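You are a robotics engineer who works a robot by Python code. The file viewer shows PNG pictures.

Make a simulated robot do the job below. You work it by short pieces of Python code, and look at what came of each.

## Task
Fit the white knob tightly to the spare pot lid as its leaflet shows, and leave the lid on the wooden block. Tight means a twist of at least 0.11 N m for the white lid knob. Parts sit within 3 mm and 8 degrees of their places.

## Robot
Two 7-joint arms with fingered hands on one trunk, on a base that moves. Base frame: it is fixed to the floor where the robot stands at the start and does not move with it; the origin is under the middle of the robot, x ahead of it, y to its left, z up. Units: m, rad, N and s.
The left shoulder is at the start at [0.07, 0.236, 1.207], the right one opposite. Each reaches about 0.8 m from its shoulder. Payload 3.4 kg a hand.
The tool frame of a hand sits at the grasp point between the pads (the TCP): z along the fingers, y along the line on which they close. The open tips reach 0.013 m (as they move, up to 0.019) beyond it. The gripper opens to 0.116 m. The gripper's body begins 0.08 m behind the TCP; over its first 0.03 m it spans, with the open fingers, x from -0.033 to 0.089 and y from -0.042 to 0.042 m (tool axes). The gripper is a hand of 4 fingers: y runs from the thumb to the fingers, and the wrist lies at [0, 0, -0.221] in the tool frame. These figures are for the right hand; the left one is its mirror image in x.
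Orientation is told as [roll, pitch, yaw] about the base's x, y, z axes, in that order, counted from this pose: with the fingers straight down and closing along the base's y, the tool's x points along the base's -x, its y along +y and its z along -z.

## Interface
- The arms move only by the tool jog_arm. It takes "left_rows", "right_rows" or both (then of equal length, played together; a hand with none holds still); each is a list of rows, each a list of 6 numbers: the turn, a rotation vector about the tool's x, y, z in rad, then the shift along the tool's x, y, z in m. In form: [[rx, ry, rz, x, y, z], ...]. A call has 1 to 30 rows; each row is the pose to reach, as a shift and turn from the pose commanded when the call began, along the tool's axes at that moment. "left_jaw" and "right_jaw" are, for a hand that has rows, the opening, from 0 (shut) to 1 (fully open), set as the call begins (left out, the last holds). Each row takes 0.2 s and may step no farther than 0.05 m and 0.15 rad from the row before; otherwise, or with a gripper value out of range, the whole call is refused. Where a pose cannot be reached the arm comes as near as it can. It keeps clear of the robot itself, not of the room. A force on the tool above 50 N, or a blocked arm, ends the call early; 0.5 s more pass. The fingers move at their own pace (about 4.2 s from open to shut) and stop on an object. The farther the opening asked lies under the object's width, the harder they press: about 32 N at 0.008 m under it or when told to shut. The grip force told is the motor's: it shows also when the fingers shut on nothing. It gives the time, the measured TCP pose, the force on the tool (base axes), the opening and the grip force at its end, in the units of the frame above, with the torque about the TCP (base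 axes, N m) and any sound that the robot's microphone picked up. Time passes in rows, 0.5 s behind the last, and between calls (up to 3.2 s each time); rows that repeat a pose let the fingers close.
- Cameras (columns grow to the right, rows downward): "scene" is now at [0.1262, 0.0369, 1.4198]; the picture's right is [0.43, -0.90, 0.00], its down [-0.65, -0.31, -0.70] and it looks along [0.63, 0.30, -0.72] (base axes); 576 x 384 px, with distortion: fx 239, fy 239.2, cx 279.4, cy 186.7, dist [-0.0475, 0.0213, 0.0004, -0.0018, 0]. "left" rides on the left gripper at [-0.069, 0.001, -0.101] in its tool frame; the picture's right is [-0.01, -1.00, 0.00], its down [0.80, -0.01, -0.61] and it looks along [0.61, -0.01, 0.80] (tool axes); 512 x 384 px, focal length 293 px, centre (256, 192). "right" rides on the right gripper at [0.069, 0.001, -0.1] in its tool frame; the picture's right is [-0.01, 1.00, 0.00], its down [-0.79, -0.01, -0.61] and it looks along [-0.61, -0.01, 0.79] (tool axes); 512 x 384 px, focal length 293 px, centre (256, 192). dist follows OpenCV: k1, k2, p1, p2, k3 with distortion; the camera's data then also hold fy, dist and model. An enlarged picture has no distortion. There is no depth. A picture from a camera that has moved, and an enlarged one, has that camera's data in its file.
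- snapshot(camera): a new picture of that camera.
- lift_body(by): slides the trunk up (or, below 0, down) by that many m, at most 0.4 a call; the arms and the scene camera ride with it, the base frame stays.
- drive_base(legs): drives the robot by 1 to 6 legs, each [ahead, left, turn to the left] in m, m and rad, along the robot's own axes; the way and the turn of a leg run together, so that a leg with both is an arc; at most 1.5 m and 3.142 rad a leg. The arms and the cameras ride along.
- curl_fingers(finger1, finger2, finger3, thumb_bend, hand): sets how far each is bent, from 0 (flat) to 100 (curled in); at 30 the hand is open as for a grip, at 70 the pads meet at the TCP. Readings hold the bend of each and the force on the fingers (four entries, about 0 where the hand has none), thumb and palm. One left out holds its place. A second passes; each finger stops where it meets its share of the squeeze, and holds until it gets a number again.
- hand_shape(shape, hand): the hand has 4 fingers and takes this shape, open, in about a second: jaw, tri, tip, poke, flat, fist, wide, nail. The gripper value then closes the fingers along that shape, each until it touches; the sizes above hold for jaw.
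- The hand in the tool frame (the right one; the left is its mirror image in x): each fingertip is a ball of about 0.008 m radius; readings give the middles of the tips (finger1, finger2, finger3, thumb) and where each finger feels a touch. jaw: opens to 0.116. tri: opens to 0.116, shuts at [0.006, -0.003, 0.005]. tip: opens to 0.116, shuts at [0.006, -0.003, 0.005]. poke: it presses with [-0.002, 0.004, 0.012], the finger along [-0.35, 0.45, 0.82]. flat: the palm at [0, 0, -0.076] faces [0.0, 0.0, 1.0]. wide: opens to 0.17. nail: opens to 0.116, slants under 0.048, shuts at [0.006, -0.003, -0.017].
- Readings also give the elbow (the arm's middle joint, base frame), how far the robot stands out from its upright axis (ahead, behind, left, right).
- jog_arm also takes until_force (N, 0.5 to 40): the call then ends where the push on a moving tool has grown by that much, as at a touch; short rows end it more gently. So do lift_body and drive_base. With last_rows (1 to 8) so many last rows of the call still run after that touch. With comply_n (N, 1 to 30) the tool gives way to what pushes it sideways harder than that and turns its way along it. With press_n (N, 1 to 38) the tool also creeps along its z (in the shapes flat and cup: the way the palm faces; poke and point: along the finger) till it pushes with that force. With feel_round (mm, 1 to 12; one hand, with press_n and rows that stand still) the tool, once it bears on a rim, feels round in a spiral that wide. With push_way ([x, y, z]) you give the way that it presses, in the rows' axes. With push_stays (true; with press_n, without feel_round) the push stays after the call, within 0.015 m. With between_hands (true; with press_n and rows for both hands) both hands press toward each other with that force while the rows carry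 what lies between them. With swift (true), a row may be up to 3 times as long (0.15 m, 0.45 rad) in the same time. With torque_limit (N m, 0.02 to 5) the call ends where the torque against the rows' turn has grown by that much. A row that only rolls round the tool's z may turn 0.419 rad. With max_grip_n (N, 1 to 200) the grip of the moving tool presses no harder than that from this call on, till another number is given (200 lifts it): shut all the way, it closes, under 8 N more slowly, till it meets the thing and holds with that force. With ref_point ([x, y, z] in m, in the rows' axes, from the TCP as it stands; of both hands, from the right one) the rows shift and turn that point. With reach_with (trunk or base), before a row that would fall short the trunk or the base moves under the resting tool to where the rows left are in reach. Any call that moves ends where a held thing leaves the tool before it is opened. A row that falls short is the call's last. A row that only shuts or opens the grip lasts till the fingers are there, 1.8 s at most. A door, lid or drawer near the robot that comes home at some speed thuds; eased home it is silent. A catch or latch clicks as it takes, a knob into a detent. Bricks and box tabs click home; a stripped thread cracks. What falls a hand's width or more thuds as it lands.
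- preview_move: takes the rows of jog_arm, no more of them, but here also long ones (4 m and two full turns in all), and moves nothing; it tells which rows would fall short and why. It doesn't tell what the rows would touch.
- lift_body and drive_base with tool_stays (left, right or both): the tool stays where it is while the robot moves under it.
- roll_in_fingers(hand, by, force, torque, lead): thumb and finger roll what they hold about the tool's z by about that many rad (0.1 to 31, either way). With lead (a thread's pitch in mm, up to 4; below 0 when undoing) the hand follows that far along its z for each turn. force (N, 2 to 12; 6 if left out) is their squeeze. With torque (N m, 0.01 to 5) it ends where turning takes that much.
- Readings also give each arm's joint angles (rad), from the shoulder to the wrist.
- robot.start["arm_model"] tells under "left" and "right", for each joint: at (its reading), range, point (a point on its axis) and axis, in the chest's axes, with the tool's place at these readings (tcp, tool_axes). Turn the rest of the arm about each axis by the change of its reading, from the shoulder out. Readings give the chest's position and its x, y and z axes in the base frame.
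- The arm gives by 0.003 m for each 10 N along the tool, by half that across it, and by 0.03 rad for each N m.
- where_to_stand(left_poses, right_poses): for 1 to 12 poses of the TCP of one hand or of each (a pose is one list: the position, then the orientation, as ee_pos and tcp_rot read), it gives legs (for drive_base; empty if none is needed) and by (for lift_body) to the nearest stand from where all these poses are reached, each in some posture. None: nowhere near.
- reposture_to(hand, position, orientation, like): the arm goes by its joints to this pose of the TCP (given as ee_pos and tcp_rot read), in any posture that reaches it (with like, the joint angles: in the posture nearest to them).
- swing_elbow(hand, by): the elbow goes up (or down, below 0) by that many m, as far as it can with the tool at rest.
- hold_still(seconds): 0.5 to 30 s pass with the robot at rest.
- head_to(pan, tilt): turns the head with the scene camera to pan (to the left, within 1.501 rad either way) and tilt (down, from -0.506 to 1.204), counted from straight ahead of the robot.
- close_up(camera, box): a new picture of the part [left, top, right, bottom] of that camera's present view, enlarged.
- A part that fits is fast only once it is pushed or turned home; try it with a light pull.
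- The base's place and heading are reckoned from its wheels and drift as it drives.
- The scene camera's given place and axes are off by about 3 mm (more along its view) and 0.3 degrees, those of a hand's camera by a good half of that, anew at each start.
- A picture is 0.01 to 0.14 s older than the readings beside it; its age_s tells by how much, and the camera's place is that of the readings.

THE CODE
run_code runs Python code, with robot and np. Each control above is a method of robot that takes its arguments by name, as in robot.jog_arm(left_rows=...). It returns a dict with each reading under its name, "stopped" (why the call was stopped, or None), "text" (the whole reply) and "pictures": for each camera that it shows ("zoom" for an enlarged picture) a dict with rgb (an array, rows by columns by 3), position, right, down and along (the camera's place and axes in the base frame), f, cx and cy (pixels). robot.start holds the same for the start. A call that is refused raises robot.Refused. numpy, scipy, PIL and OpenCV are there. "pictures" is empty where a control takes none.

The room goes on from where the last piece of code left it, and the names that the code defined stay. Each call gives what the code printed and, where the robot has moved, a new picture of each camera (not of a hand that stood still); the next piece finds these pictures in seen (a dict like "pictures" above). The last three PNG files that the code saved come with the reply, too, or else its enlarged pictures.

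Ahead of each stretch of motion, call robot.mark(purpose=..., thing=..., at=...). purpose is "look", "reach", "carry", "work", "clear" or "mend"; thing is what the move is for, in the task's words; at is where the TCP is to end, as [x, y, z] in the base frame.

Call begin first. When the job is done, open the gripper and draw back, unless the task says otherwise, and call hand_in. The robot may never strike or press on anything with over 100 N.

Request:
begin()

```text
The code runs in /workdir/runs/start0.
time: 0.0
left_ee_pos: [0.3561, 0.4446, 1.1939]
left_tcp_rot: [0.0, 0.002, 0.001]
left_wrist_force: [0.1, 0.8, -0.9]
left_moment: [-0.01, 0.0, -0.03]
left_finger_gap: 0.1158
left_grasp_force: 0.2
left_shape: jaw
left_bend: [30.0, 30.0, 30.0, 30.0]
left_finger forces: [0.1, 0.0, 0.1, 0.0, 0.0, 0.0]
left_fingertips: [[-0.0187, 0.0663, 0.0051], [0.0186, 0.0663, 0.0046], [0.0185, -0.0659, 0.0053], [-0.019, -0.0658, 0.0049]]
left_joint angles: [0.281, 1.997, 0.08, 1.778, -1.075, 1.831, -1.342]
left_elbow: [0.0659, 0.4832, 1.326]
right_ee_pos: [0.4531, 0.0207, 1.1092]
right_tcp_rot: [-0.003, 0.001, 0.0]
right_wrist_force: [0.1, 0.7, 0.9]
right_moment: [0.01, 0.0, 0.02]
right_finger_gap: 0.1157
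right_grasp_force: 0.0
right_shape: jaw
right_bend: [30.0, 30.0, 30.0, 30.0]
right_finger forces: [0.1, 0.0, 0.0, 0.0, 0.0, 0.0]
right_fingertips: [[0.0186, 0.0654, 0.0056], [-0.0193, 0.0659, 0.0049], [-0.018, -0.0657, 0.0053], [0.0187, -0.066, 0.005]]
right_joint angles: [1.518, 0.103, -1.11, 1.429, 1.443, -2.012, -0.284]
right_elbow: [0.3439, -0.24, 1.2068]
trunk travel left (down, up): [-0.713, 0.227]
robot x, y, heading: [-0.0018, 0.0009, 0.001]
stands out: [0.497, 0.263, 0.555, 0.306]
chest position: [0.0032, 0.0012, 1.2062]
chest axes: [[1.0, 0.0, -0.0023], [0.0, 1.0, -0.0016], [0.0023, 0.0016, 1.0]]
head pan, tilt: [0.443, 0.799]
at 0 s; pictures: scene, right, left
```

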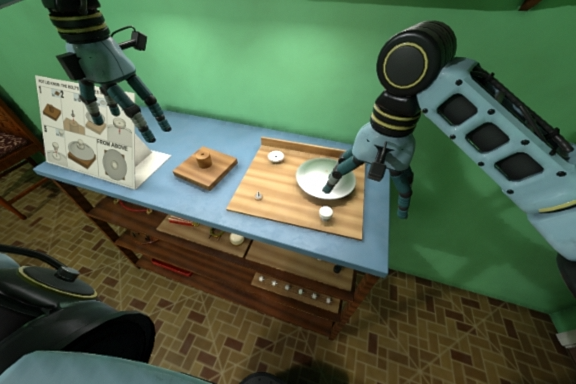

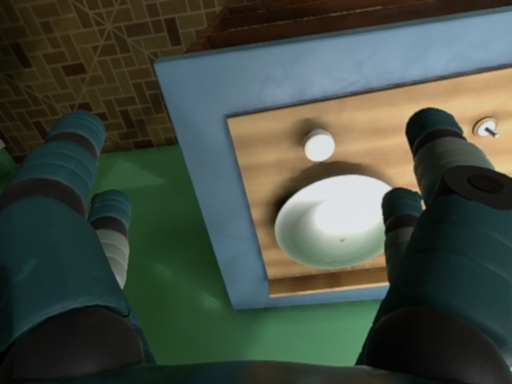

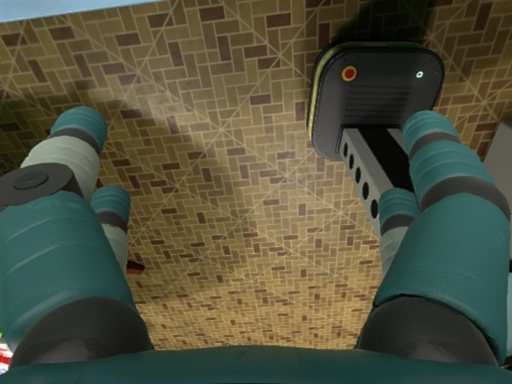

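```python
from PIL import Image
def save(p,name):
    Image.fromarray(np.asarray(p['rgb']).astype(np.uint8)).save(name)
r=robot.close_up(camera='scene',box=[25,65,175,195])
print(r['text']); print({k:v for k,v in r['pictures']['zoom'].items() if k!='rgb'}, r['pictures']['zoom']['rgb'].shape)
save(r['pictures']['zoom'],'a.png')
r=robot.close_up(camera='scene',box=[220,130,380,245])
save(r['pictures']['zoom'],'b.png')
r=robot.close_up(camera='scene',box=[160,130,256,200])
save(r['pictures']['zoom'],'c.png')
print(robot.start.keys())
print(robot.start['arm_model'])
```

```text
2.89 times; it has an f, cx and cy of its own
{'position': array([0.1262, 0.0369, 1.4198]), 'right': array([ 4.287e-01, -9.035e-01,  5.000e-04]), 'down': array([-0.6494, -0.3085, -0.6951]), 'along': array([ 0.6281,  0.2976, -0.7189]), 'f': 690.4, 'cx': 814.8, 'cy': 359.6, 'age_s': 0.032} (384, 576, 3)
dict_keys(['stopped', 'text', 'time', 'left_ee_pos', 'left_tcp_rot', 'left_wrist_force', 'left_moment', 'left_finger_gap', 'left_grasp_force', 'left_shape', 'left_bend', 'left_finger forces', 'left_fingertips', 'left_joint angles', 'left_elbow', 'right_ee_pos', 'right_tcp_rot', 'right_wrist_force', 'right_moment', 'right_finger_gap', 'right_grasp_force', 'right_shape', 'right_bend', 'right_finger forces', 'right_fingertips', 'right_joint angles', 'right_elbow', 'trunk travel left (down, up)', 'robot x, y, heading', 'stands out', 'chest position', 'chest axes', 'head pan, tilt', 'pictures', 'arm_model'])
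{'left': {'at': [0.28135, 1.99701, 0.08081, 1.77867, -1.07547, 1.83068, -1.34146], 'range': [[-1.15192, 2.96706], [-0.40143, 2.56563], [-2.56563, 2.56563], [0.03491, 2.51327], [-2.86234, 2.86234], [-2.00713, 2.00713], [-3.00197, 3.00197]], 'point': [[0.0672, 0.1672, 0.0005], [0.0672, 0.2341, 0.0006], [0.0577, 0.3088, 0.0333], [0.0624, 0.482, 0.1196], [0.156, 0.4859, 0.1581], [0.35, 0.4402, 0.2117], [0.3502, 0.4404, 0.1567]], 'axis': [[0.0, -1.0, -0.0016], [0.96, -0.0005, 0.2799], [0.1157, -0.9099, -0.3983], [0.3315, 0.4134, -0.848], [-0.94, 0.2211, -0.2597], [0.2281, 0.9736, 0.0034], [-0.0035, -0.0026, 1.0]], 'slides': [False, False, False, False, False, False, False], 'tcp': [0.3508, 0.4408, -0.0098], 'tool_axes': [[-1.0, 0.0007, -0.0035], [0.0007, 1.0, 0.0026], [0.0035, 0.0026, -1.0]]}, 'right': {'at': [1.51844, 0.10297, -1.11038, 1.42908, 1.44391, -2.01167, -0.28397], 'range': [[-1.15192, 2.96706], [-0.40143, 2.56563], [-2.56563, 2.56563], [0.03491, 2.51327], [-2.86234, 2.86234], [-2.00713, 2.00713], [-3.00197, 3.00197]], 'point': [[0.0672, -0.1712, 0.0], [0.0672, -0.2381, -0.0001], [0.1487, -0.2465, -0.0042], [0.3422, -0.2406, -0.0011], [0.3945, -0.1629, 0.0373], [0.4468, 0.016, 0.1259], [0.4469, 0.0161, 0.0709]], 'axis': [[0.0, -1.0, -0.0016], [-0.0499, 0.0016, -0.9988], [0.9935, -0.1026, -0.0499], [-0.0008, -0.4435, 0.8963], [0.2532, 0.867, 0.4292], [0.9595, -0.2816, 0.0027], [0.0034, 0.0018, -1.0]], 'slides': [False, False, False, False, False, False, False], 'tcp': [0.4475, 0.0164, -0.0955], 'tool_axes': [[-1.0, 0.0014, -0.0034], [0.0014, 1.0, 0.0018], [0.0034, 0.0018, -1.0]]}}
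at 0 s; pictures: a.png, b.png, c.png
```

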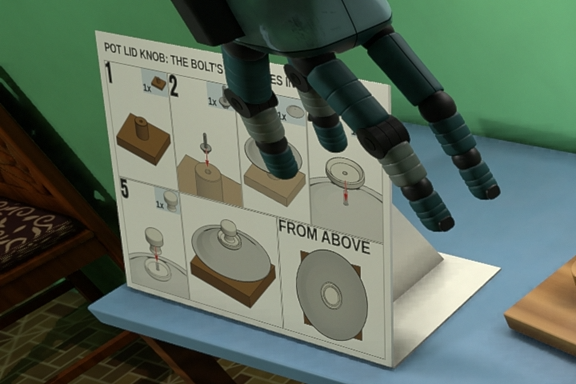

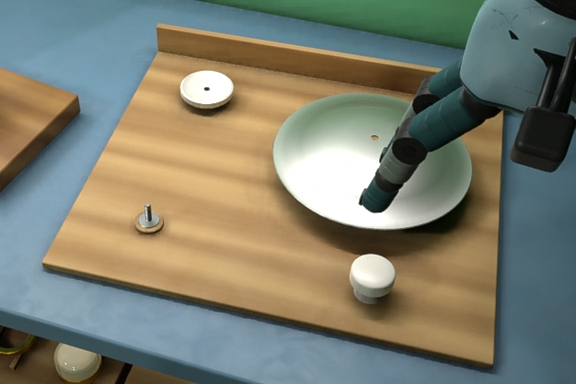

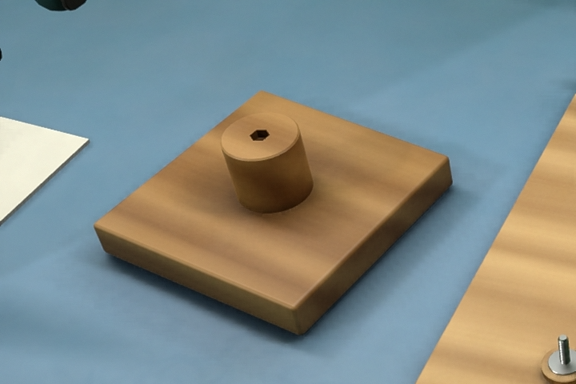

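```python
def zoom(cam,box,name=None):
    r=robot.close_up(camera=cam,box=box)
    p=r['pictures']['zoom']
    if name: save(p,name)
    return p
z1=zoom('scene',[32,72,104,120],'a.png')
z2=zoom('scene',[70,90,142,138],'b.png')
z3=zoom('scene',[36,120,136,187],'c.png')
```

```text
at 0 s; pictures: a.png, b.png, c.png
```

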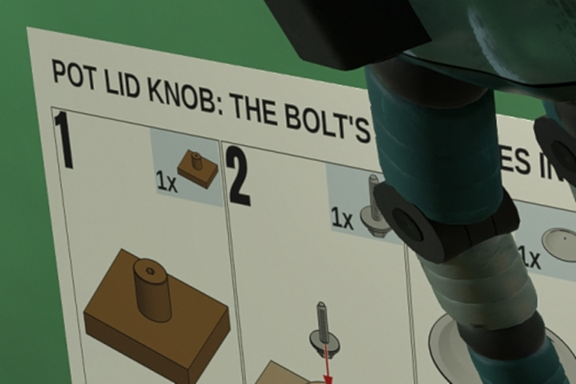

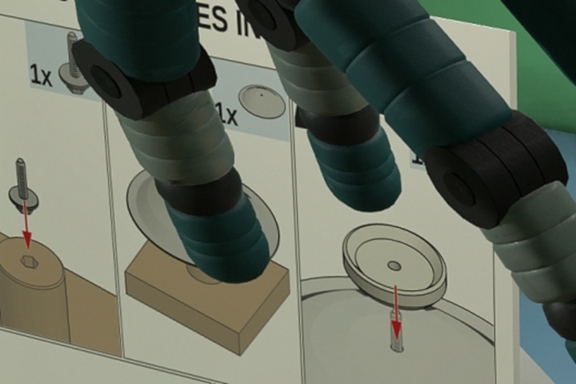

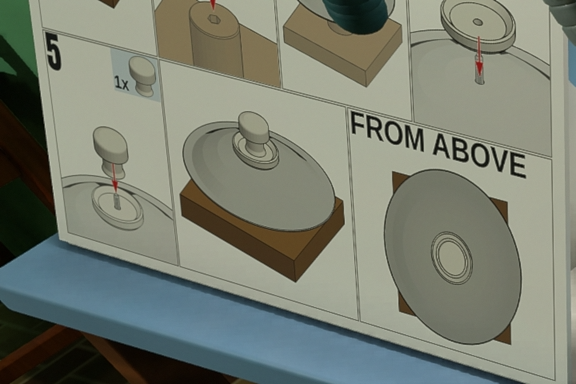

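```python
z1=zoom('scene',[240,183,276,207],'a.png')
z2=zoom('right',[455,105,512,148],'b.png')
z3=zoom('right',[255,115,455,275],'c.png')
```

```text
at 0 s; pictures: a.png, b.png, c.png
```

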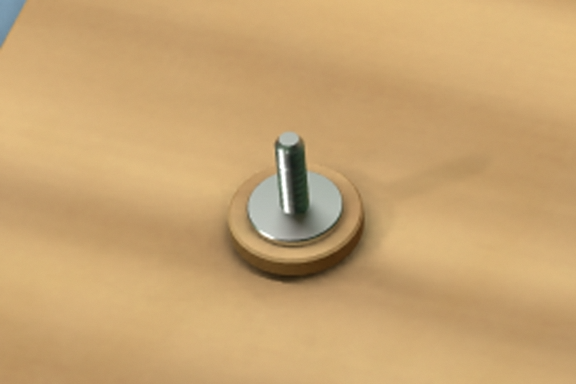

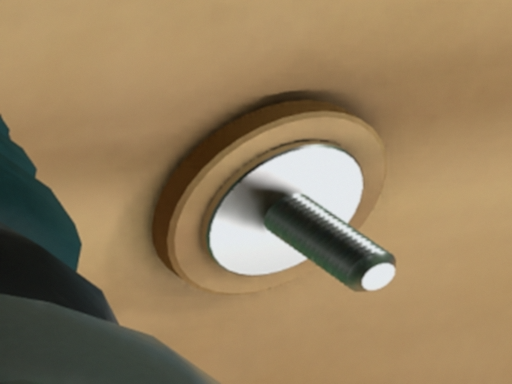

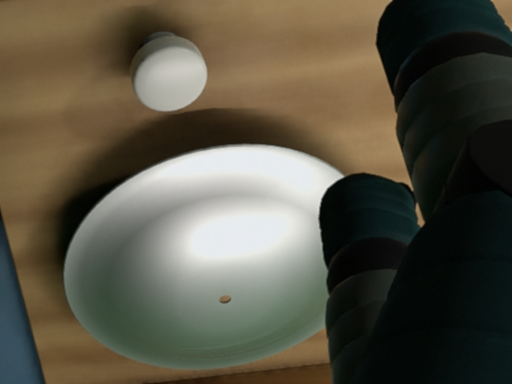

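```python
import cv2
def ray(p,u,v):
    if 'dist' in p and p.get('dist') is not None:
        K=np.array([[p['f'],0,p['cx']],[0,p.get('fy',p['f']),p['cy']],[0,0,1]],float)
        x,y=cv2.undistortPoints(np.array([[[u,v]]],float),K,np.array(p['dist'],float))[0,0]
    else:
        x=(u-p['cx'])/p['f']; y=(v-p['cy'])/p['f']
    d=x*np.array(p['right'])+y*np.array(p['down'])+np.array(p['along'])
    return np.array(p['position'],float), d/np.linalg.norm(d)
def onz(p,u,v,z):
    o,d=ray(p,u,v); return o+d*(z-o[2])/d[2]
def proj(p,X):
    d=np.array(X,float)-np.array(p['position'])
    a=d@np.array(p['along'])
    return np.stack([p['cx']+p['f']*(d@np.array(p['right']))/a, p['cy']+p['f']*(d@np.array(p['down']))/a],-1)
def tri(*obs):
    A=np.zeros((3,3));b=np.zeros(3);R=[ray(*o) for o in obs]
    for o,d in R:
        M=np.eye(3)-np.outer(d,d);A+=M;b+=M@o
    X=np.linalg.solve(A,b)
    return X,[np.linalg.norm((np.eye(3)-np.outer(d,d))@(X-o)) for o,d in R]
np.set_printoptions(precision=4,suppress=True)
bolt_s,bolt_r,lid_r=z1,z2,z3
print('bolt tip',tri((z1,289,139),(z2,378,276)))
print('bolt washer',tri((z1,295,206),(z2,286,208)))
lid_s=zoom('scene',[286,150,366,203],'a.png')
knob_s=zoom('scene',[308,202,344,226],'b.png')
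disc_s=zoom('scene',[258,145,294,169],'c.png')
for p in (z1,z2,z3,lid_s,knob_s): print({k:v for k,v in p.items() if k!='rgb'})
```

```text
bolt tip (array([0.5469, 0.3084, 0.8867]), [np.float64(0.000976259161640309), np.float64(0.0009762591616404309)])
bolt washer (array([0.5463, 0.3081, 0.867 ]), [np.float64(0.0008953114658507624), np.float64(0.0008953114658507987)])
{'position': array([0.1262, 0.0369, 1.4198]), 'right': array([ 0.4287, -0.9035,  0.0005]), 'down': array([-0.6494, -0.3085, -0.6951]), 'along': array([ 0.6281,  0.2976, -0.7189]), 'f': 3596.8, 'cx': 610.5, 'cy': 67.1, 'age_s': 0.032}
{'position': array([0.3847, 0.0212, 1.209 ]), 'right': array([ 0.0102,  0.9999, -0.0009]), 'down': array([ 0.7958, -0.0075,  0.6055]), 'along': array([ 0.6055, -0.0069, -0.7959]), 'f': 2619.6, 'cx': -1774.1, 'cy': 776.9, 'age_s': 0.046}
{'position': array([0.3847, 0.0212, 1.209 ]), 'right': array([ 0.0102,  0.9999, -0.0009]), 'down': array([ 0.7958, -0.0075,  0.6055]), 'along': array([ 0.6055, -0.0069, -0.7959]), 'f': 704.0, 'cx': 18.4, 'cy': 184.8, 'age_s': 0.046}
{'position': array([0.1262, 0.0369, 1.4198]), 'right': array([ 0.4287, -0.9035,  0.0005]), 'down': array([-0.6494, -0.3085, -0.6951]), 'along': array([ 0.6281,  0.2976, -0.7189]), 'f': 1703.8, 'cx': -47.4, 'cy': 265.3, 'age_s': 0.032}
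{'position': array([0.1262, 0.0369, 1.4198]), 'right': array([ 0.4287, -0.9035,  0.0005]), 'down': array([-0.6494, -0.3085, -0.6951]), 'along': array([ 0.6281,  0.2976, -0.7189]), 'f': 3596.8, 'cx': -416.7, 'cy': -220.3, 'age_s': 0.032}
at 0 s; pictures: a.png, b.png, c.png
```

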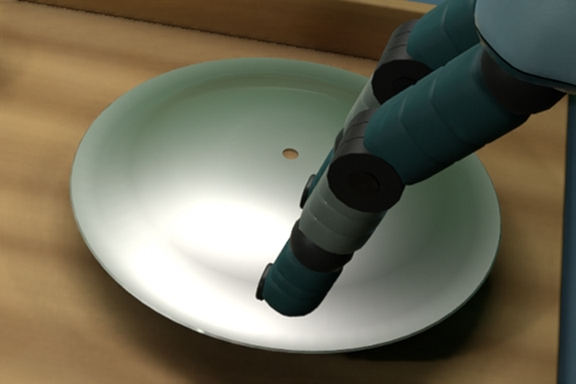

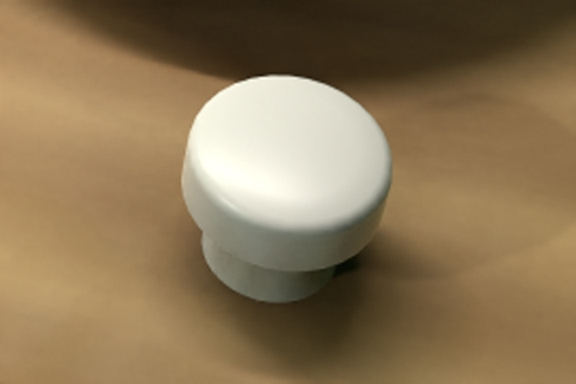

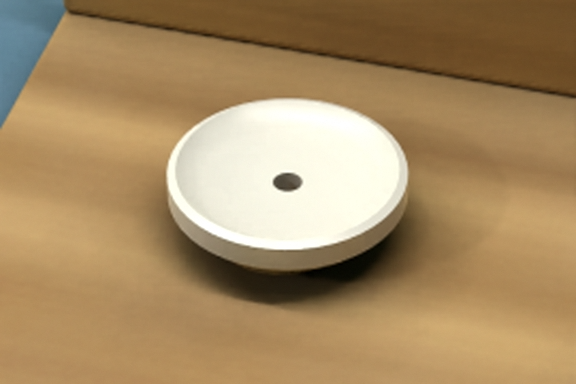

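```python
print('lid hole',tri((lid_s,290.5,153.5),(lid_r,225,299)))
knob_r=zoom('right',[295,125,345,163],'a.png')
S0=robot.start['pictures']
print({k:v for k,v in S0['scene'].items() if k!='rgb'})
brd_r=zoom('right',[215,100,275,145],'b.png')
brd_s=zoom('scene',[345,222,381,246],'c.png')
```

```text
lid hole (array([0.6953, 0.1414, 0.9139]), [np.float64(0.0008406582305159355), np.float64(0.000840658230515997)])
{'position': array([0.1262, 0.0369, 1.4198]), 'right': array([ 0.4287, -0.9035,  0.0005]), 'down': array([-0.6494, -0.3085, -0.6951]), 'along': array([ 0.6281,  0.2976, -0.7189]), 'f': 239.0, 'cx': 279.4, 'cy': 186.7, 'fy': 239.2, 'dist': array([-0.0475,  0.0213,  0.0004, -0.0018,  0.    ]), 'model': 'radial', 'age_s': 0.032}
at 0 s; pictures: a.png, b.png, c.png
```

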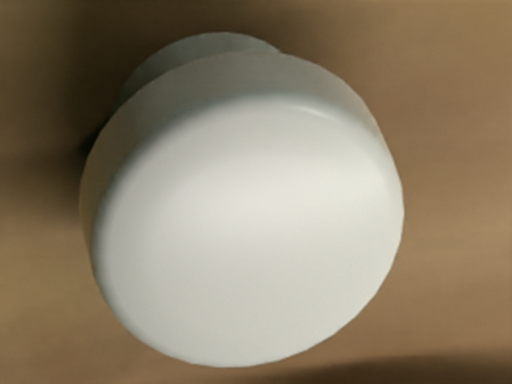

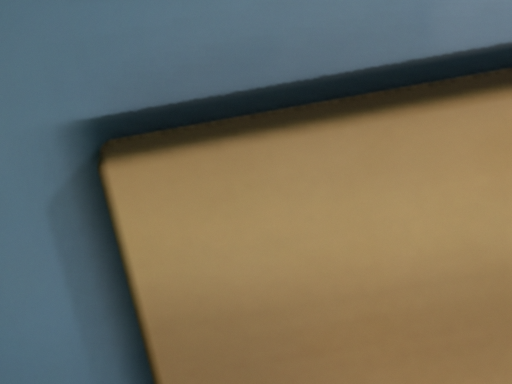

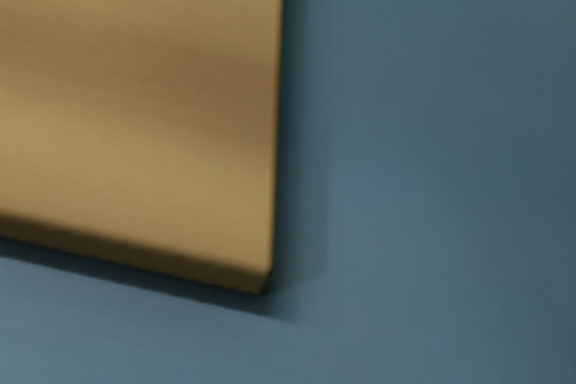

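```python
print('board corner top',tri((brd_s,270,272),(brd_r,102,164)))
print('board corner bot',tri((brd_s,262,294),(brd_r,104,143)))
print('knob top',tri((knob_s,290,152),(knob_r,249,232)))
from scipy.optimize import least_squares
def fitcirc(obs,x0,fixz=None):
    # obs: list of (pic,[pts]) ; horizontal circle
    def res(q):
        z=q[2] if fixz is None else fixz
        out=[]
        for p,pts in obs:
            for u,v in pts:
                X=onz(p,u,v,z); out.append(np.hypot(X[0]-q[0],X[1]-q[1])-q[3])
        if fixz is not None: out.append(q[2]-fixz)
        return np.array(out)*1000
    s=least_squares(res,x0,x_scale=0.001)
    return s.x,np.sqrt(np.mean(s.fun**2))
lid_pts_s=[(70,185),(80,135),(120,94),(180,68),(260,57),(340,67),(480,160),(501,222),(480,284),(420,329),(320,351),(220,338),(140,297),(90,242)]
lid_pts_r=[(64,275),(80,222),(125,182),(180,155),(245,144),(305,153),(80,322),(125,356),(185,368),(250,362),(310,338)]
print('lid rim',fitcirc([(lid_s,lid_pts_s),(lid_r,lid_pts_r)],[0.69,0.14,0.89,0.08]))
blk_s=zoom('scene',[185,143,221,171],'a.png')
blk2=zoom('scene',[168,138,246,196],'b.png')
tab=zoom('scene',[364,260,400,284],'c.png')
```

```text
board corner top (array([ 0.5387, -0.0185,  0.8512]), [np.float64(0.0003577546697080163), np.float64(0.0003577546697080146)])
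board corner bot (array([ 0.538 , -0.0187,  0.8449]), [np.float64(0.00041488841988535075), np.float64(0.00041488841988533844)])
knob top (array([0.5618, 0.0969, 0.8864]), [np.float64(0.0006777486407093777), np.float64(0.0006777486407093731)])
lid rim (array([0.6952, 0.1417, 0.8909, 0.0958]), np.float64(0.9372434941655016))
at 0 s; pictures: a.png, b.png, c.png
```

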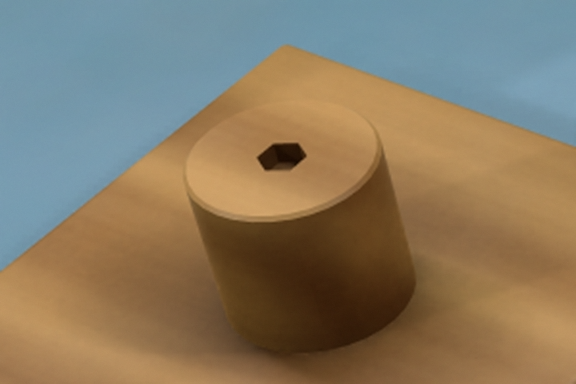

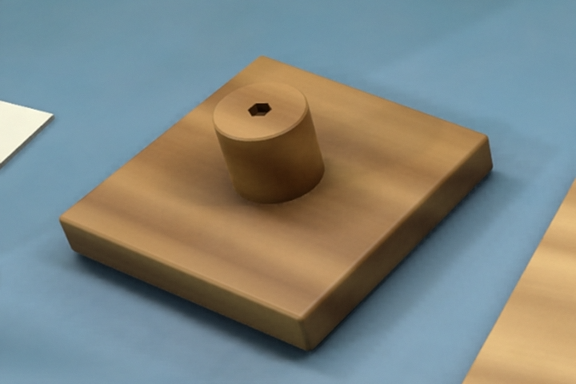

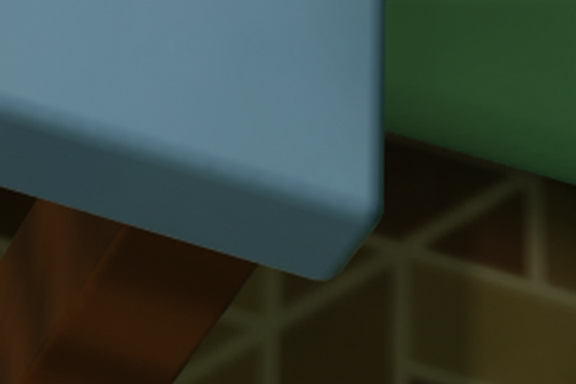

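```python
tab_r=zoom('right',[140,45,190,83],'a.png')
print('table corner',tri((tab,378,213),(S0['right'],156,63)))
zt=0.843
for nm,(u,v) in dict(near_bot=(309,351),left_bot=(73,250),right_bot=(493,169)).items(): print(nm,onz(blk2,u,v,zt))
def height(p,u,v,xy):
    o,d=ray(p,u,v); t=((np.array(xy[:2])-o[:2])@d[:2])/(d[:2]@d[:2]); return o+d*t
print(height(blk2,301,319,onz(blk2,309,351,zt)),height(blk2,59,219,onz(blk2,73,250,zt)),height(blk2,488,136,onz(blk2,493,169,zt)))
for z in (0.865,0.868):
  C=[onz(blk2,u,v,z) for u,v in [(301,319),(59,219),(263,55),(488,136)]]
  print(np.array(C),np.mean(C,0),[np.linalg.norm(C[i]-C[i-1]) for i in range(4)])
  print(height(blk_s,282,156,np.mean(C,0)))
  print('post base',fitcirc([(blk_s,[(230,320),(250,343),(300,353),(360,340),(400,316),(415,285)])],[0.6,0.5,z,0.02],z))
print('table',[onz(S0['scene'],u,v,zt) for u,v in [(388,272),(34,168),(388,149),(165,110)]])
print('board',[onz(S0['scene'],u,v,0.851) for u,v in [(363,238),(228,208),(259,150)]])
print('leaflet',[onz(S0['scene'],u,v,zt) for u,v in [(47,163),(135,189),(170,156)]])
```

```text
table corner (array([ 0.4715, -0.0985,  0.8455]), [np.float64(0.001745664998708785), np.float64(0.0017456649987087492)])
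near_bot [0.5135 0.4747 0.843 ]
left_bot [0.5197 0.634  0.843 ]
right_bot [0.6729 0.4668 0.843 ]
[0.5141 0.4742 0.8658] [0.5195 0.6341 0.8655] [0.673  0.4666 0.8668]
[[0.5147 0.4748 0.865 ]
 [0.5198 0.6346 0.865 ]
 [0.6817 0.6283 0.865 ]
 [0.6748 0.4681 0.865 ]] [0.5978 0.5514 0.865 ] [np.float64(0.16031625079356498), np.float64(0.1599450362849986), np.float64(0.16206121066385298), np.float64(0.16034184303780596)]
[0.5975 0.5517 0.9105]
post base (array([-199.0419, -180.1897,    0.865 ,  269.2886]), np.float64(6.901678445215643))
[[0.5126 0.4724 0.868 ]
 [0.5177 0.6314 0.868 ]
 [0.6787 0.6251 0.868 ]
 [0.6719 0.4657 0.868 ]] [0.5952 0.5487 0.868 ] [np.float64(0.15944936407334012), np.float64(0.15908015685303206), np.float64(0.16118488832789116), np.float64(0.15947481793125687)]
[0.5949 0.5489 0.9133]
post base (array([-123.8229, -112.0918,    0.868 ,  167.8194]), np.float64(6.864562085912898))
table [array([ 0.4776, -0.1007,  0.843 ]), array([0.3268, 1.1408, 0.843 ]), array([ 1.008 , -0.0286,  0.843 ]), array([0.8645, 1.0131, 0.843 ])]
board [array([ 0.5445, -0.0208,  0.851 ]), array([0.4742, 0.3753, 0.851 ]), array([0.7685, 0.4292, 0.851 ])]
leaflet [array([0.3649, 1.1274, 0.843 ]), array([0.4122, 0.7098, 0.843 ]), array([0.5979, 0.7284, 0.843 ])]
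at 0 s; pictures: a.png
```

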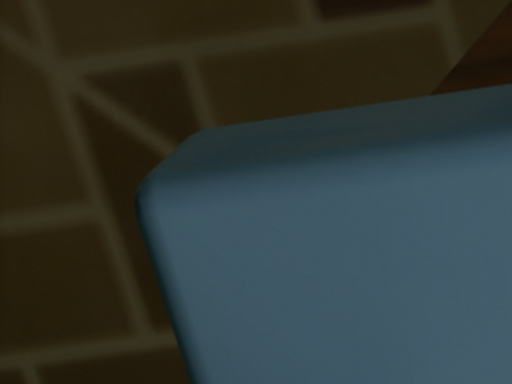

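```python
from scipy.spatial.transform import Rotation as Rot
R0=np.diag([-1.,1,-1])
def rpy2R(r): return Rot.from_euler('xyz',r).as_matrix()@R0
def R2rpy(R): return Rot.from_matrix(R@R0.T).as_euler('xyz')
AM=robot.start['arm_model']
def fk(h,q,full=False):
    m=AM[h]; R=np.eye(3); t=np.zeros(3); pts=[]
    for i in range(7):
        a=np.array(m['axis'][i]);a=a/np.linalg.norm(a); p=np.array(m['point'][i])
        pts.append(R@p+t)
        Ri=Rot.from_rotvec(a*(q[i]-m['at'][i])).as_matrix()
        t=t+R@(p-Ri@p); R=R@Ri
    P=R@np.array(m['tcp'])+t; RR=R@np.array(m['tool_axes']).T
    return (P,RR,pts) if full else (P,RR)
def ik(h,P,R,base,q0,cz=1.2062):
    Rb=Rot.from_euler('z',base[2]).as_matrix(); c=np.array([base[0]+0.005,base[1],cz])
    Pl=Rb.T@(np.array(P)-c); Rl=Rb.T@R
    rg=np.array(AM[h]['range'])
    def res(q):
        p,r=fk(h,q); return np.r_[(p-Pl)*10,Rot.from_matrix(r@Rl.T).as_rotvec(),0.01*(q-q0)]
    s=least_squares(res,np.clip(q0,rg[:,0]+1e-3,rg[:,1]-1e-3),bounds=(rg[:,0],rg[:,1]))
    return s.x,np.linalg.norm(s.fun[:6]),Rb@fk(h,s.x,True)[2][3]+c
hexpts=[(257,159),(274,143),(298,142),(307,154),(290,169),(265,170)]
H=np.array([onz(blk_s,u,v,0.911) for u,v in hexpts]);c=H.mean(0)
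print(c,np.linalg.norm(H-c,axis=1),np.degrees(np.arctan2(*(H-c)[:,1::-1].T))%60)
print('post top',fitcirc([(blk_s,[(187,170),(205,204),(265,217),(330,203),(370,170),(379,140),(360,110),(220,122)])],[0.597,0.551,0.911,0.02],0.911))
for z in (0.87,0.88): print('disc',fitcirc([(disc_s,[(167,178),(200,227),(288,249),(375,225),(408,175),(375,120),(290,98),(200,122)])],[0.69,0.35,z,0.03],z))
# leaflet top right: lies in the vertical plane of the leaflet's right side
o,d=ray(S0['scene'],133,94); n=np.array([-0.11,1,0]); t=((np.array([0.4122,0.7098,0])-o)@n)/(d@n); print('leaflet top right',o+t*d)
def Rside(head,tilt,up=1):
    z=np.array([np.cos(head)*np.cos(tilt),np.sin(head)*np.cos(tilt),-np.sin(tilt)])
    y=np.array([0,0,1.])*up; y=y-z*(y@z); y/=np.linalg.norm(y)
    return np.stack([np.cross(y,z),y,z],1)
for base in [(0.10,0.48,0.12),(0.08,0.52,0.0)]:
  q=np.array(AM['right']['at']); print(base)
  for nm,P,R in [('bolt',(0.546,0.308,0.88),rpy2R([0,0,-0.8])),('block',(0.597,0.551,0.93),rpy2R([0,0,0])),
     ('lid',(0.621,0.184,0.892),Rside(-0.52,0.15,1)),('lidblk',(0.542,0.486,0.90),Rside(0.87,0.05,1)),
     ('lid-',(0.621,0.184,0.892),Rside(-0.52,0.15,-1)),('lidblk-',(0.542,0.486,0.90),Rside(0.87,0.05,-1)),
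     ('disc',(0.69,0.35,0.875),rpy2R([0,0,-0.5])),('knob',(0.562,0.097,0.88),rpy2R([0,0,0])),('block',(0.597,0.551,0.95),rpy2R([0,0,1.5]))]:
    q,e,el=ik('right',P,R,base,q); print(nm,q,round(e,4),el)
poses=[[0.546,0.308,0.88,0,0,-0.8],[0.597,0.551,0.93,0,0,0],[0.69,0.35,0.875,0,0,-0.5],[0.562,0.097,0.88,0,0,0],
 [0.621,0.184,0.892,*R2rpy(Rside(-0.52,0.15,1))],[0.542,0.486,0.90,*R2rpy(Rside(0.87,0.05,1))]]
print(robot.where_to_stand(right_poses=[[float(x) for x in p] for p in poses])['text'])
lf=zoom('scene',[62,136,104,176],'a.png')
```

```text
[0.597  0.5512 0.911 ] [0.0061 0.0062 0.0063 0.0062 0.0061 0.0063] [ 6.3631 56.2773 59.3244  3.3642 57.167  57.2942]
post top (array([0.597 , 0.5508, 0.911 , 0.0238]), np.float64(0.29293710169384013))
disc (array([0.7441, 0.3436, 0.87  , 0.0293]), np.float64(0.11880263831118304))
disc (array([0.7328, 0.338 , 0.88  , 0.0288]), np.float64(0.1166418045841605))
leaflet top right [0.5596 0.726  1.1076]
(0.1, 0.48, 0.12)
bolt [ 0.9704  0.9887 -1.2163  1.9785  1.2174 -1.5535  0.2844] 0.0002 [0.3732 0.0575 1.1166]
block [ 1.2754  0.1248 -1.3376  1.2622  1.2326 -1.6625 -0.3629] 0.0003 [0.4641 0.2772 1.133 ]
lid [ 0.7133  1.0221 -1.5946  1.9773 -0.5356 -1.6994  2.0677] 0.0004 [0.3347 0.0481 1.0791]
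lidblk [ 0.981   0.9058 -1.9991  1.9956 -1.3584 -0.8162  2.3277] 0.0003 [0.3739 0.0723 1.0909]
lid- [ 1.5118  0.7171 -2.5656  1.9773 -0.0119 -1.8464 -0.5512] 0.0004 [0.4335 0.1107 1.1695]
lidblk- [ 1.4382  0.6138 -2.5656  1.9954 -1.136  -1.1955 -0.6642] 0.0002 [0.4434 0.1353 1.1518]
disc [ 1.1019  0.4994 -1.1353  1.1814  1.1199 -1.5897 -0.3628] 0.0003 [0.4425 0.1721 1.1031]
knob [ 0.9309  1.448  -1.2036  1.7859  1.4375 -1.328  -1.1103] 0.0002 [ 0.2864 -0.008   1.1781]
block [ 1.3754  0.1399 -1.4155  1.2744  1.3495 -1.6365 -1.8382] 0.0003 [0.47   0.2742 1.1577]
(0.08, 0.52, 0.0)
bolt [ 1.0093  0.847  -1.1998  1.78    1.205  -1.5835  0.0917] 0.0002 [0.3283 0.0949 1.1079]
block [ 1.2879  0.0175 -1.3222  1.0953  1.2088 -1.6513 -0.5426] 0.0003 [0.4174 0.3051 1.1371]
lid [ 0.6975  0.9511 -1.472   1.8393 -0.5638 -1.4797  1.9926] 0.0005 [0.2717 0.0761 1.0683]
lidblk [ 1.0292  0.8726 -1.9682  1.8844 -1.523  -0.6772  2.5473] 0.0004 [0.3148 0.0896 1.0955]
lid- [ 1.5499  0.6456 -2.5656  1.8393 -0.033  -1.6587 -0.5821] 0.0004 [0.3796 0.1299 1.1776]
lidblk- [ 1.4856  0.5815 -2.5656  1.884  -1.2454 -1.0754 -0.4967] 0.0002 [0.3866 0.1449 1.1623]
disc [ 1.1183  0.2246 -0.939   0.8101  0.8998 -1.6074 -0.641 ] 0.0004 [0.4043 0.2438 1.103 ]
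knob [ 0.7716  1.122  -0.8388  1.5003  1.2552 -1.5375 -1.309 ] 0.0002 [0.2623 0.0449 1.1205]
block [ 1.2645  0.002  -1.2169  1.1088  1.1358 -1.7347 -2.0546] 0.0003 [0.4162 0.3084 1.1337]
legs: [[0.075, 0.45, 0.0], [0.0, 0.0, 0.524]]
by: 0.0
at 0 s; pictures: scene, a.png
```

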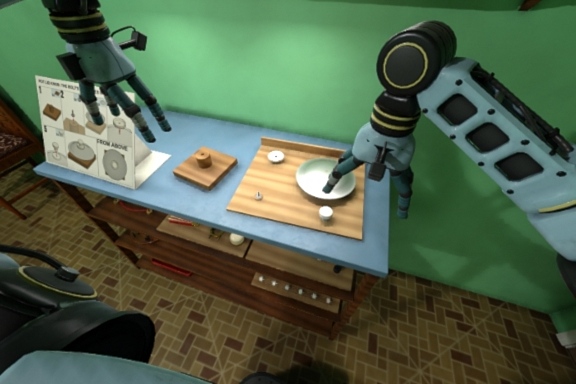

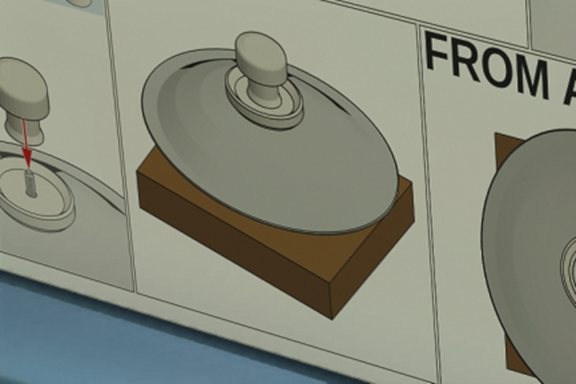

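```python
for z in (0.0,0.15,0.25): print(z,[onz(S0['left'],u,v,z) for u,v in [(309,110),(380,41),(446,70),(320,155)]])
print('leg foot',onz(S0['scene'],334,341,0.0),onz(S0['scene'],138,266,0.0))
print('low shelf',[onz(S0['scene'],325,330,z) for z in (0.1,0.15,0.2)])
for base in [(0.11,0.48,0.12)]:
    print(ik('right',(0.74,0.342,0.875),rpy2R([0,0,-0.5]),base,np.array(AM['right']['at'])))
```

```text
0.0 [array([-0.088 ,  0.1998,  0.    ]), array([ 0.1987, -0.0497,  0.    ]), array([ 0.0906, -0.3569,  0.    ]), array([-0.3236,  0.1165,  0.    ])]
0.15 [array([-0.0284,  0.2284,  0.15  ]), array([0.2251, 0.0079, 0.15  ]), array([ 0.1295, -0.2637,  0.15  ]), array([-0.2366,  0.1548,  0.15  ])]
0.25 [array([0.0113, 0.2475, 0.25  ]), array([0.2427, 0.0462, 0.25  ]), array([ 0.1554, -0.2016,  0.25  ]), array([-0.1787,  0.1803,  0.25  ])]
leg foot [ 0.4905 -0.1034  0.    ] [0.3532 1.1331 0.    ]
low shelf [array([ 0.4917, -0.0394,  0.1   ]), array([ 0.4779, -0.0366,  0.15  ]), array([ 0.464 , -0.0337,  0.2   ])]
(array([ 1.2281,  0.3847, -1.2497,  0.86  ,  1.2097, -1.505 , -0.5141]), np.float64(9.734900114263672e-05), array([0.4693, 0.2051, 1.1265]))
at 0 s; pictures: none, as the robot has not moved
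```

```python
robot.mark(purpose='reach',thing='bolt',at=[0.546,0.308,0.88])
r=robot.drive_base(legs=[[0.133,0.472,0.12]])
print(r['text'])
lf1=zoom('scene',[0,60,210,300],'a.png')
```

```text
time: 3.3
left_ee_pos: [0.3947, 0.9683, 1.1946]
left_tcp_rot: [0.0, 0.002, 0.134]
left_wrist_force: [-1.0, 0.0, 0.3]
left_moment: [0.02, -0.01, 0.0]
left_finger_gap: 0.1158
left_grasp_force: 0.0
left_shape: jaw
left_bend: [30.0, 30.0, 30.0, 30.0]
left_finger forces: [0.0, 0.1, 0.0, 0.0, 0.0, 0.0]
left_fingertips: [[-0.0187, 0.0663, 0.0051], [0.0186, 0.0663, 0.0046], [0.0185, -0.0659, 0.0053], [-0.019, -0.0658, 0.0049]]
left_joint angles: [0.283, 1.997, 0.08, 1.78, -1.073, 1.833, -1.34]
left_elbow: [0.1012, 0.9687, 1.3239]
right_ee_pos: [0.5459, 0.5604, 1.1085]
right_tcp_rot: [-0.002, 0.002, 0.131]
right_wrist_force: [-0.1, 0.2, 0.4]
right_moment: [0.02, 0.04, 0.01]
right_finger_gap: 0.1157
right_grasp_force: 0.1
right_shape: jaw
right_bend: [30.0, 30.0, 30.0, 30.0]
right_finger forces: [0.0, 0.0, 0.0, 0.1, 0.1, 0.0]
right_fingertips: [[0.0186, 0.0654, 0.0056], [-0.0193, 0.0659, 0.0049], [-0.018, -0.0657, 0.0053], [0.0187, -0.066, 0.005]]
right_joint angles: [1.518, 0.105, -1.11, 1.431, 1.445, -2.012, -0.284]
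right_elbow: [0.4753, 0.293, 1.2039]
trunk travel left (down, up): [-0.713, 0.227]
robot x, y, heading: [0.1025, 0.4794, 0.136]
stands out: [0.496, 0.263, 0.553, 0.308]
chest position: [0.1043, 0.483, 1.2064]
chest axes: [[0.9909, 0.1347, -0.0018], [-0.1347, 0.9909, -0.0006], [0.0017, 0.0009, 1.0]]
head pan, tilt: [0.443, 0.799]
at 3 s; pictures: scene, right, left, a.png
```

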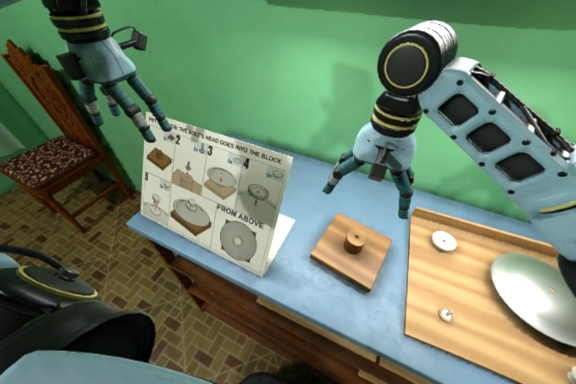

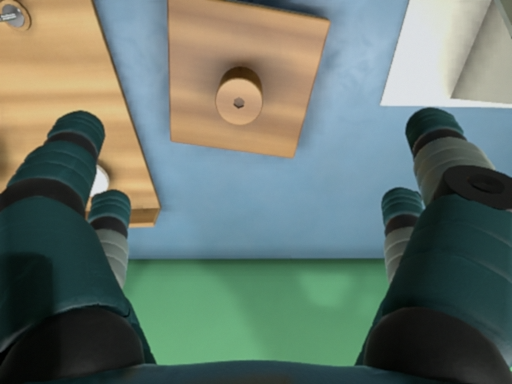

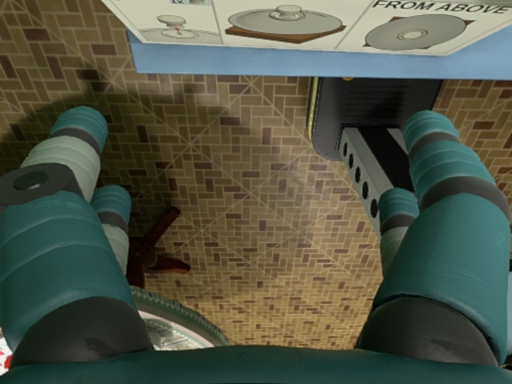

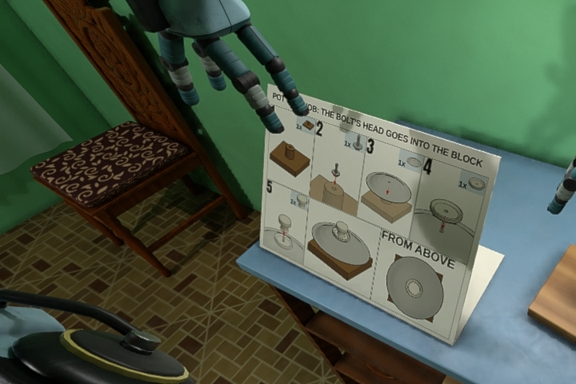

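```python
lf1=zoom('scene',[168,128,292,214],'a.png')
sock_r=zoom('right',[207,76,271,128],'b.png')
sock_s=zoom('scene',[334,226,374,256],'c.png')
```

```text
at 3 s; pictures: a.png, b.png, c.png
```

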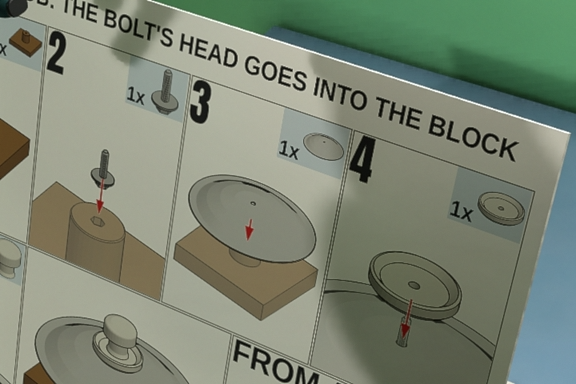

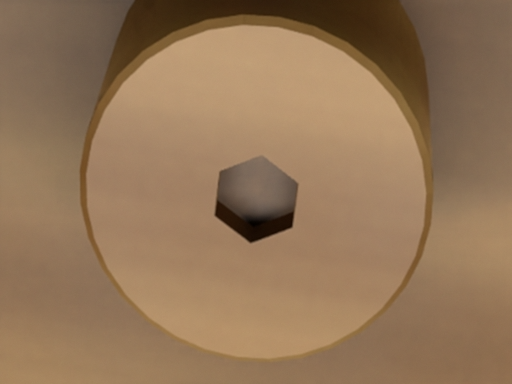

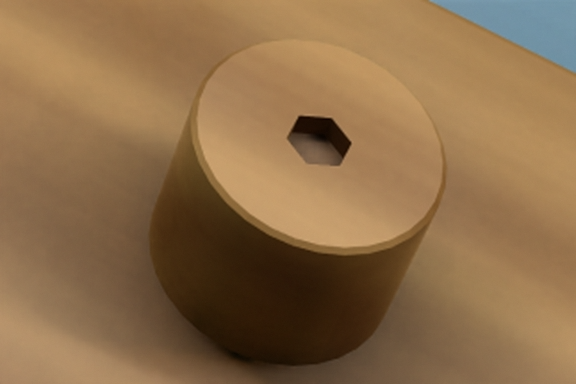

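```python
b_s=zoom('scene',[428,302,464,326],'a.png')
b_r=zoom('right',[0,0,48,36],'b.png')
lf1=zoom('scene',[172,135,222,185],'c.png')
```

```text
at 3 s; pictures: a.png, b.png, c.png
```

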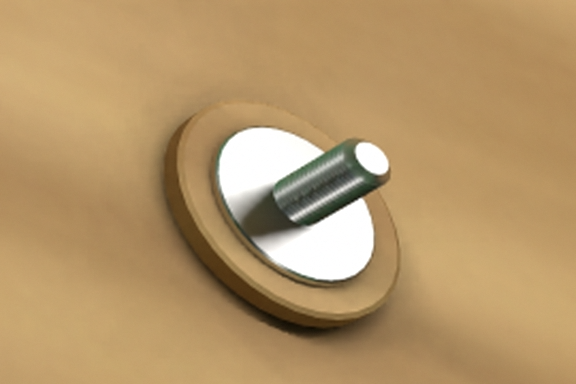

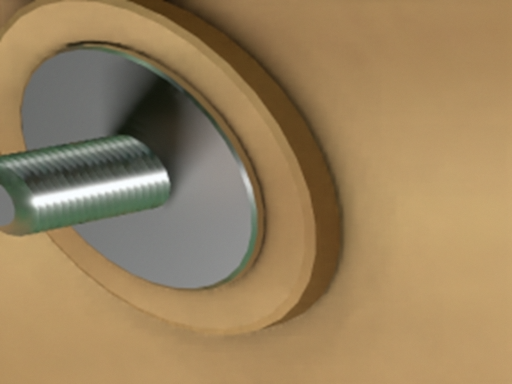

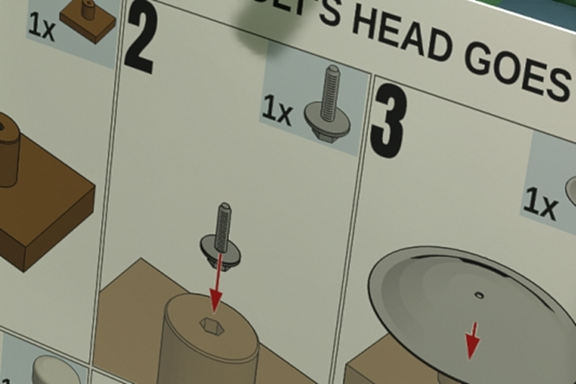

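```python
hr=[(261,155.5),(298.5,183.5),(293,227),(251.5,242),(215,215),(219.5,171.5)]
hs=[(299,115.5),(331.5,117.5),(352,144),(339.5,167.5),(306,165),(286.5,138.5)]
X,e=tri((sock_r,*np.mean(hr,0)),(sock_s,*np.mean(hs,0)));print('socket',X,e)
for p,h in ((sock_r,hr),(sock_s,hs)):
    H=np.array([onz(p,u,v,X[2]) for u,v in h]);c=H.mean(0)
    print(c,np.linalg.norm(H-c,axis=1),(np.degrees(np.arctan2(*(H-c)[:,1::-1].T))+30)%60-30)
print('depth',height(sock_r,252,225,onz(sock_r,251.5,242,X[2])),height(sock_s,320,132,onz(sock_s,331.5,117.5,X[2])))
SOCK=X
ws=[(217,170),(228,140),(260,126),(300,137),(375,240),(362,270),(330,281),(290,271),(232,215)]
wr=[(21,110),(40,65),(85,46),(140,58),(200,105),(245,170),(257,220),(240,268),(195,289),(140,277),(90,242)]
print('washer',fitcirc([(b_s,ws),(b_r,wr)],[0.546,0.308,0.867,0.01]))
W=fitcirc([(b_s,ws),(b_r,wr)],[0.546,0.308,0.867,0.01])[0]
print('tip',height(b_s,372,158,W))
print(sock_s['position'],sock_r['position'])
```

```text
socket [0.592  0.5482 0.9126] [np.float64(0.00013656699531618642), np.float64(0.00013656699531603342)]
[0.592  0.5483 0.9126] [0.0062 0.0063 0.0064 0.0062 0.0063 0.0064] [-0.6915 -2.075  -1.2912 -1.3216 -2.0457 -1.2322]
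[0.5921 0.548  0.9126] [0.0064 0.0065 0.0063 0.0064 0.0065 0.0062] [-2.7225 -1.1248 -2.573  -2.7915 -1.9457 -2.525 ]
depth [0.5983 0.5479 0.9063] [0.5985 0.5488 0.9067]
washer (array([0.5487, 0.3113, 0.8627, 0.01  ]), np.float64(0.5471009536278766))
tip [0.5488 0.3116 0.8816]
[0.2213 0.5338 1.4199] [0.4804 0.5524 1.2093]
at 3 s; pictures: none, as the robot has not moved
```

```python
robot.mark(purpose='look',thing='bolt, lid and wooden block',at=[0.546,0.560,1.108])
r=robot.head_to(pan=-0.4,tilt=0.9)
robot.mark(purpose='reach',thing='bolt',at=[0.547,0.310,0.88])
r=robot.hand_shape(shape='tip',hand='right')
def show(r,keys=('ee_pos','tcp_rot','wrist_force','moment','finger_gap','grasp_force','finger forces','fingertips','joint angles')):
    print('stopped:',r['stopped'],'| t',r['time'])
    for k in keys: print('  ',k,r.get('right_'+k))
    known=set(robot.start.keys())
    for k in r:
        if k not in known: print('  *',k,r[k])
show(r)
```

```text
stopped: None | t 5.7
   ee_pos [0.5481, 0.562, 1.1086]
   tcp_rot [-0.002, 0.001, 0.134]
   wrist_force [0.1, 0.1, 0.3]
   moment [0.01, 0.01, 0.0]
   finger_gap 0.1157
   grasp_force 0.1
   finger forces [0.0, 0.0, 0.0, 0.0, 0.0, 0.0]
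   fingertips [[0.0186, 0.0654, 0.0056], [-0.0193, 0.0659, 0.0049], [-0.018, -0.0657, 0.0053], [0.0187, -0.066, 0.005]]
   joint angles [1.518, 0.101, -1.11, 1.428, 1.443, -2.012, -0.284]
at 6 s; pictures: scene
```

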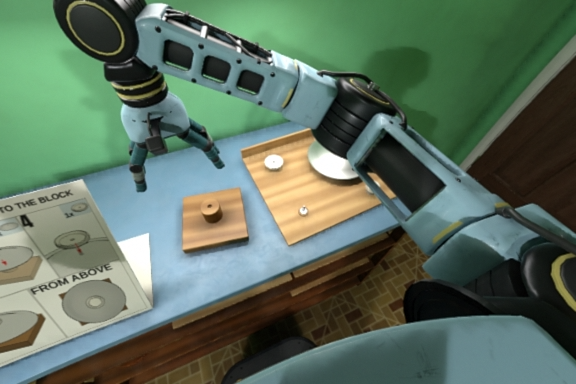

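```python
from scipy.spatial.transform import Slerp
ST={'r':r}
def meas(r=None):
    r=r or ST['r']; return np.array(r['right_ee_pos']),rpy2R(r['right_tcp_rot'])
ST['P'],ST['R']=meas()
def rows_for(poses):
    P0,Rc=ST['P'],ST['R']
    return [[float(x) for x in np.r_[Rot.from_matrix(Rc.T@R).as_rotvec(),Rc.T@(np.array(P)-P0)]] for P,R in poses]
def path(wps,dp=0.04,dr=0.13,smooth=True,ease=True):
    # wps: list of (P,R); flowing path from the commanded pose
    W=[(ST['P'],ST['R'])]+[(np.array(P,float),R) for P,R in wps]
    L=[max(np.linalg.norm(b[0]-a[0])/dp,Rot.from_matrix(a[1].T@b[1]).magnitude()/dr,1e-6) for a,b in zip(W[:-1],W[1:])]
    s=np.r_[0,np.cumsum(L)]; T=s[-1]
    if ease and T>2.0:
        n=int(np.ceil(T+1.3)); w=np.ones(n); w[0]=0.6; w[-1]=0.35; w[-2]=0.75
    else:
        n=max(1,int(np.ceil(T-1e-9))); w=np.ones(n)
    t=np.minimum(np.cumsum(w)/w.sum()*T,T)
    sl=Slerp(s,Rot.from_matrix([w_[1] for w_ in W])); PP=np.array([w_[0] for w_ in W])
    return [(np.array([np.interp(x,s,PP[:,k]) for k in range(3)]),sl(x).as_matrix()) for x in t]
def run(poses,jaw=None,**kw):
    a=dict(right_rows=rows_for(poses),**kw)
    if jaw is not None: a['right_jaw']=float(jaw)
    r=robot.jog_arm(**a); ST['r']=r
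    if r['stopped'] or any(k in kw for k in ('press_n','comply_n')): ST['P'],ST['R']=meas(r)
    else: ST['P'],ST['R']=np.array(poses[-1][0]),poses[-1][1]
    return r
def prev(poses): print(robot.preview_move(right_rows=rows_for(poses))['text'])
def Rz(y): return rpy2R([0,0,y])
ps=path([((0.547,0.335,0.985),Rz(-0.35)),((0.550,0.310,0.935),Rz(-0.45))])
print(len(ps)); prev(ps)
r=run(ps,jaw=0.25); show(r)
```

```text
10
every row is in reach
right fingertips at the last pose, as now bent (base frame): [[0.56, 0.377, 0.931], [0.594, 0.36, 0.931], [0.537, 0.241, 0.931], [0.502, 0.258, 0.931]]
stopped: None | t 8.7
   ee_pos [0.5477, 0.309, 0.9342]
   tcp_rot [0.0, 0.005, -0.448]
   wrist_force [0.0, -0.2, 0.3]
   moment [0.0, 0.02, 0.01]
   finger_gap 0.0282
   grasp_force 0.1
   finger forces [0.1, 0.0, 0.0, 0.0, 0.0, 0.0]
   fingertips [[0.0185, 0.0232, 0.0052], [-0.0191, 0.0232, 0.0051], [-0.0192, -0.0231, 0.0044], [0.0192, -0.0223, 0.0051]]
   joint angles [1.279, 1.073, -1.403, 2.04, 1.41, -1.552, -0.033]
  * right joints allow a turn about the tool's z of [2.967, -2.967]
at 9 s; pictures: scene, right
```

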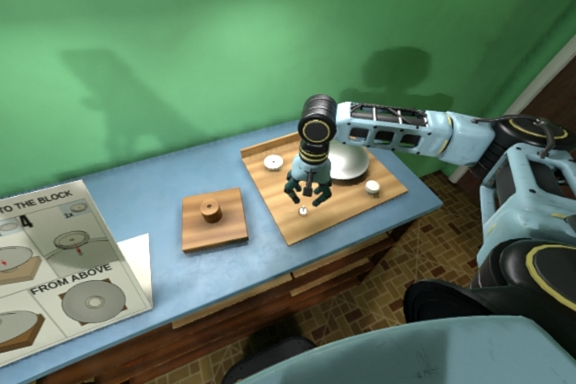

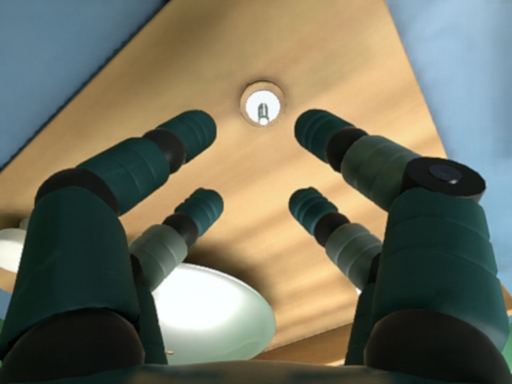

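```python
def totool(X,r=None):
    P,R=meas(r); return R.T@(np.array(X)-P)
def onplane_tool(p,u,v,axis,val,r=None):
    P,R=meas(r); o,d=ray(p,u,v); o=R.T@(o-P); d=R.T@d
    return o+d*(val-o[axis])/d[axis]
h1=zoom('scene',[272,170,344,224],'a.png')
b_r=zoom('right',[228,76,300,130],'b.png')
b_s=zoom('scene',[286,199,322,223],'c.png')
pr=seen['right']; hov_r=pr; hov_s=seen['scene']; hov=ST['r']
for nm,u,v in [('tip',311,126),('j3',345,150),('j2',440,200)]: print(nm,onplane_tool(pr,u,v,0,0.019))
for nm,u,v in [('tip',304,203),('j3',331,230),('j2',385,285)]: print(nm,onplane_tool(pr,u,v,0,-0.019))
```

```text
tip [0.019  0.0224 0.0061]
j3 [ 0.019   0.0311 -0.013 ]
j2 [ 0.019   0.0497 -0.0402]
tip [-0.019   0.023   0.0048]
j3 [-0.019  0.032 -0.013]
j2 [-0.019   0.0452 -0.0398]
at 9 s; pictures: a.png, b.png, c.png
```

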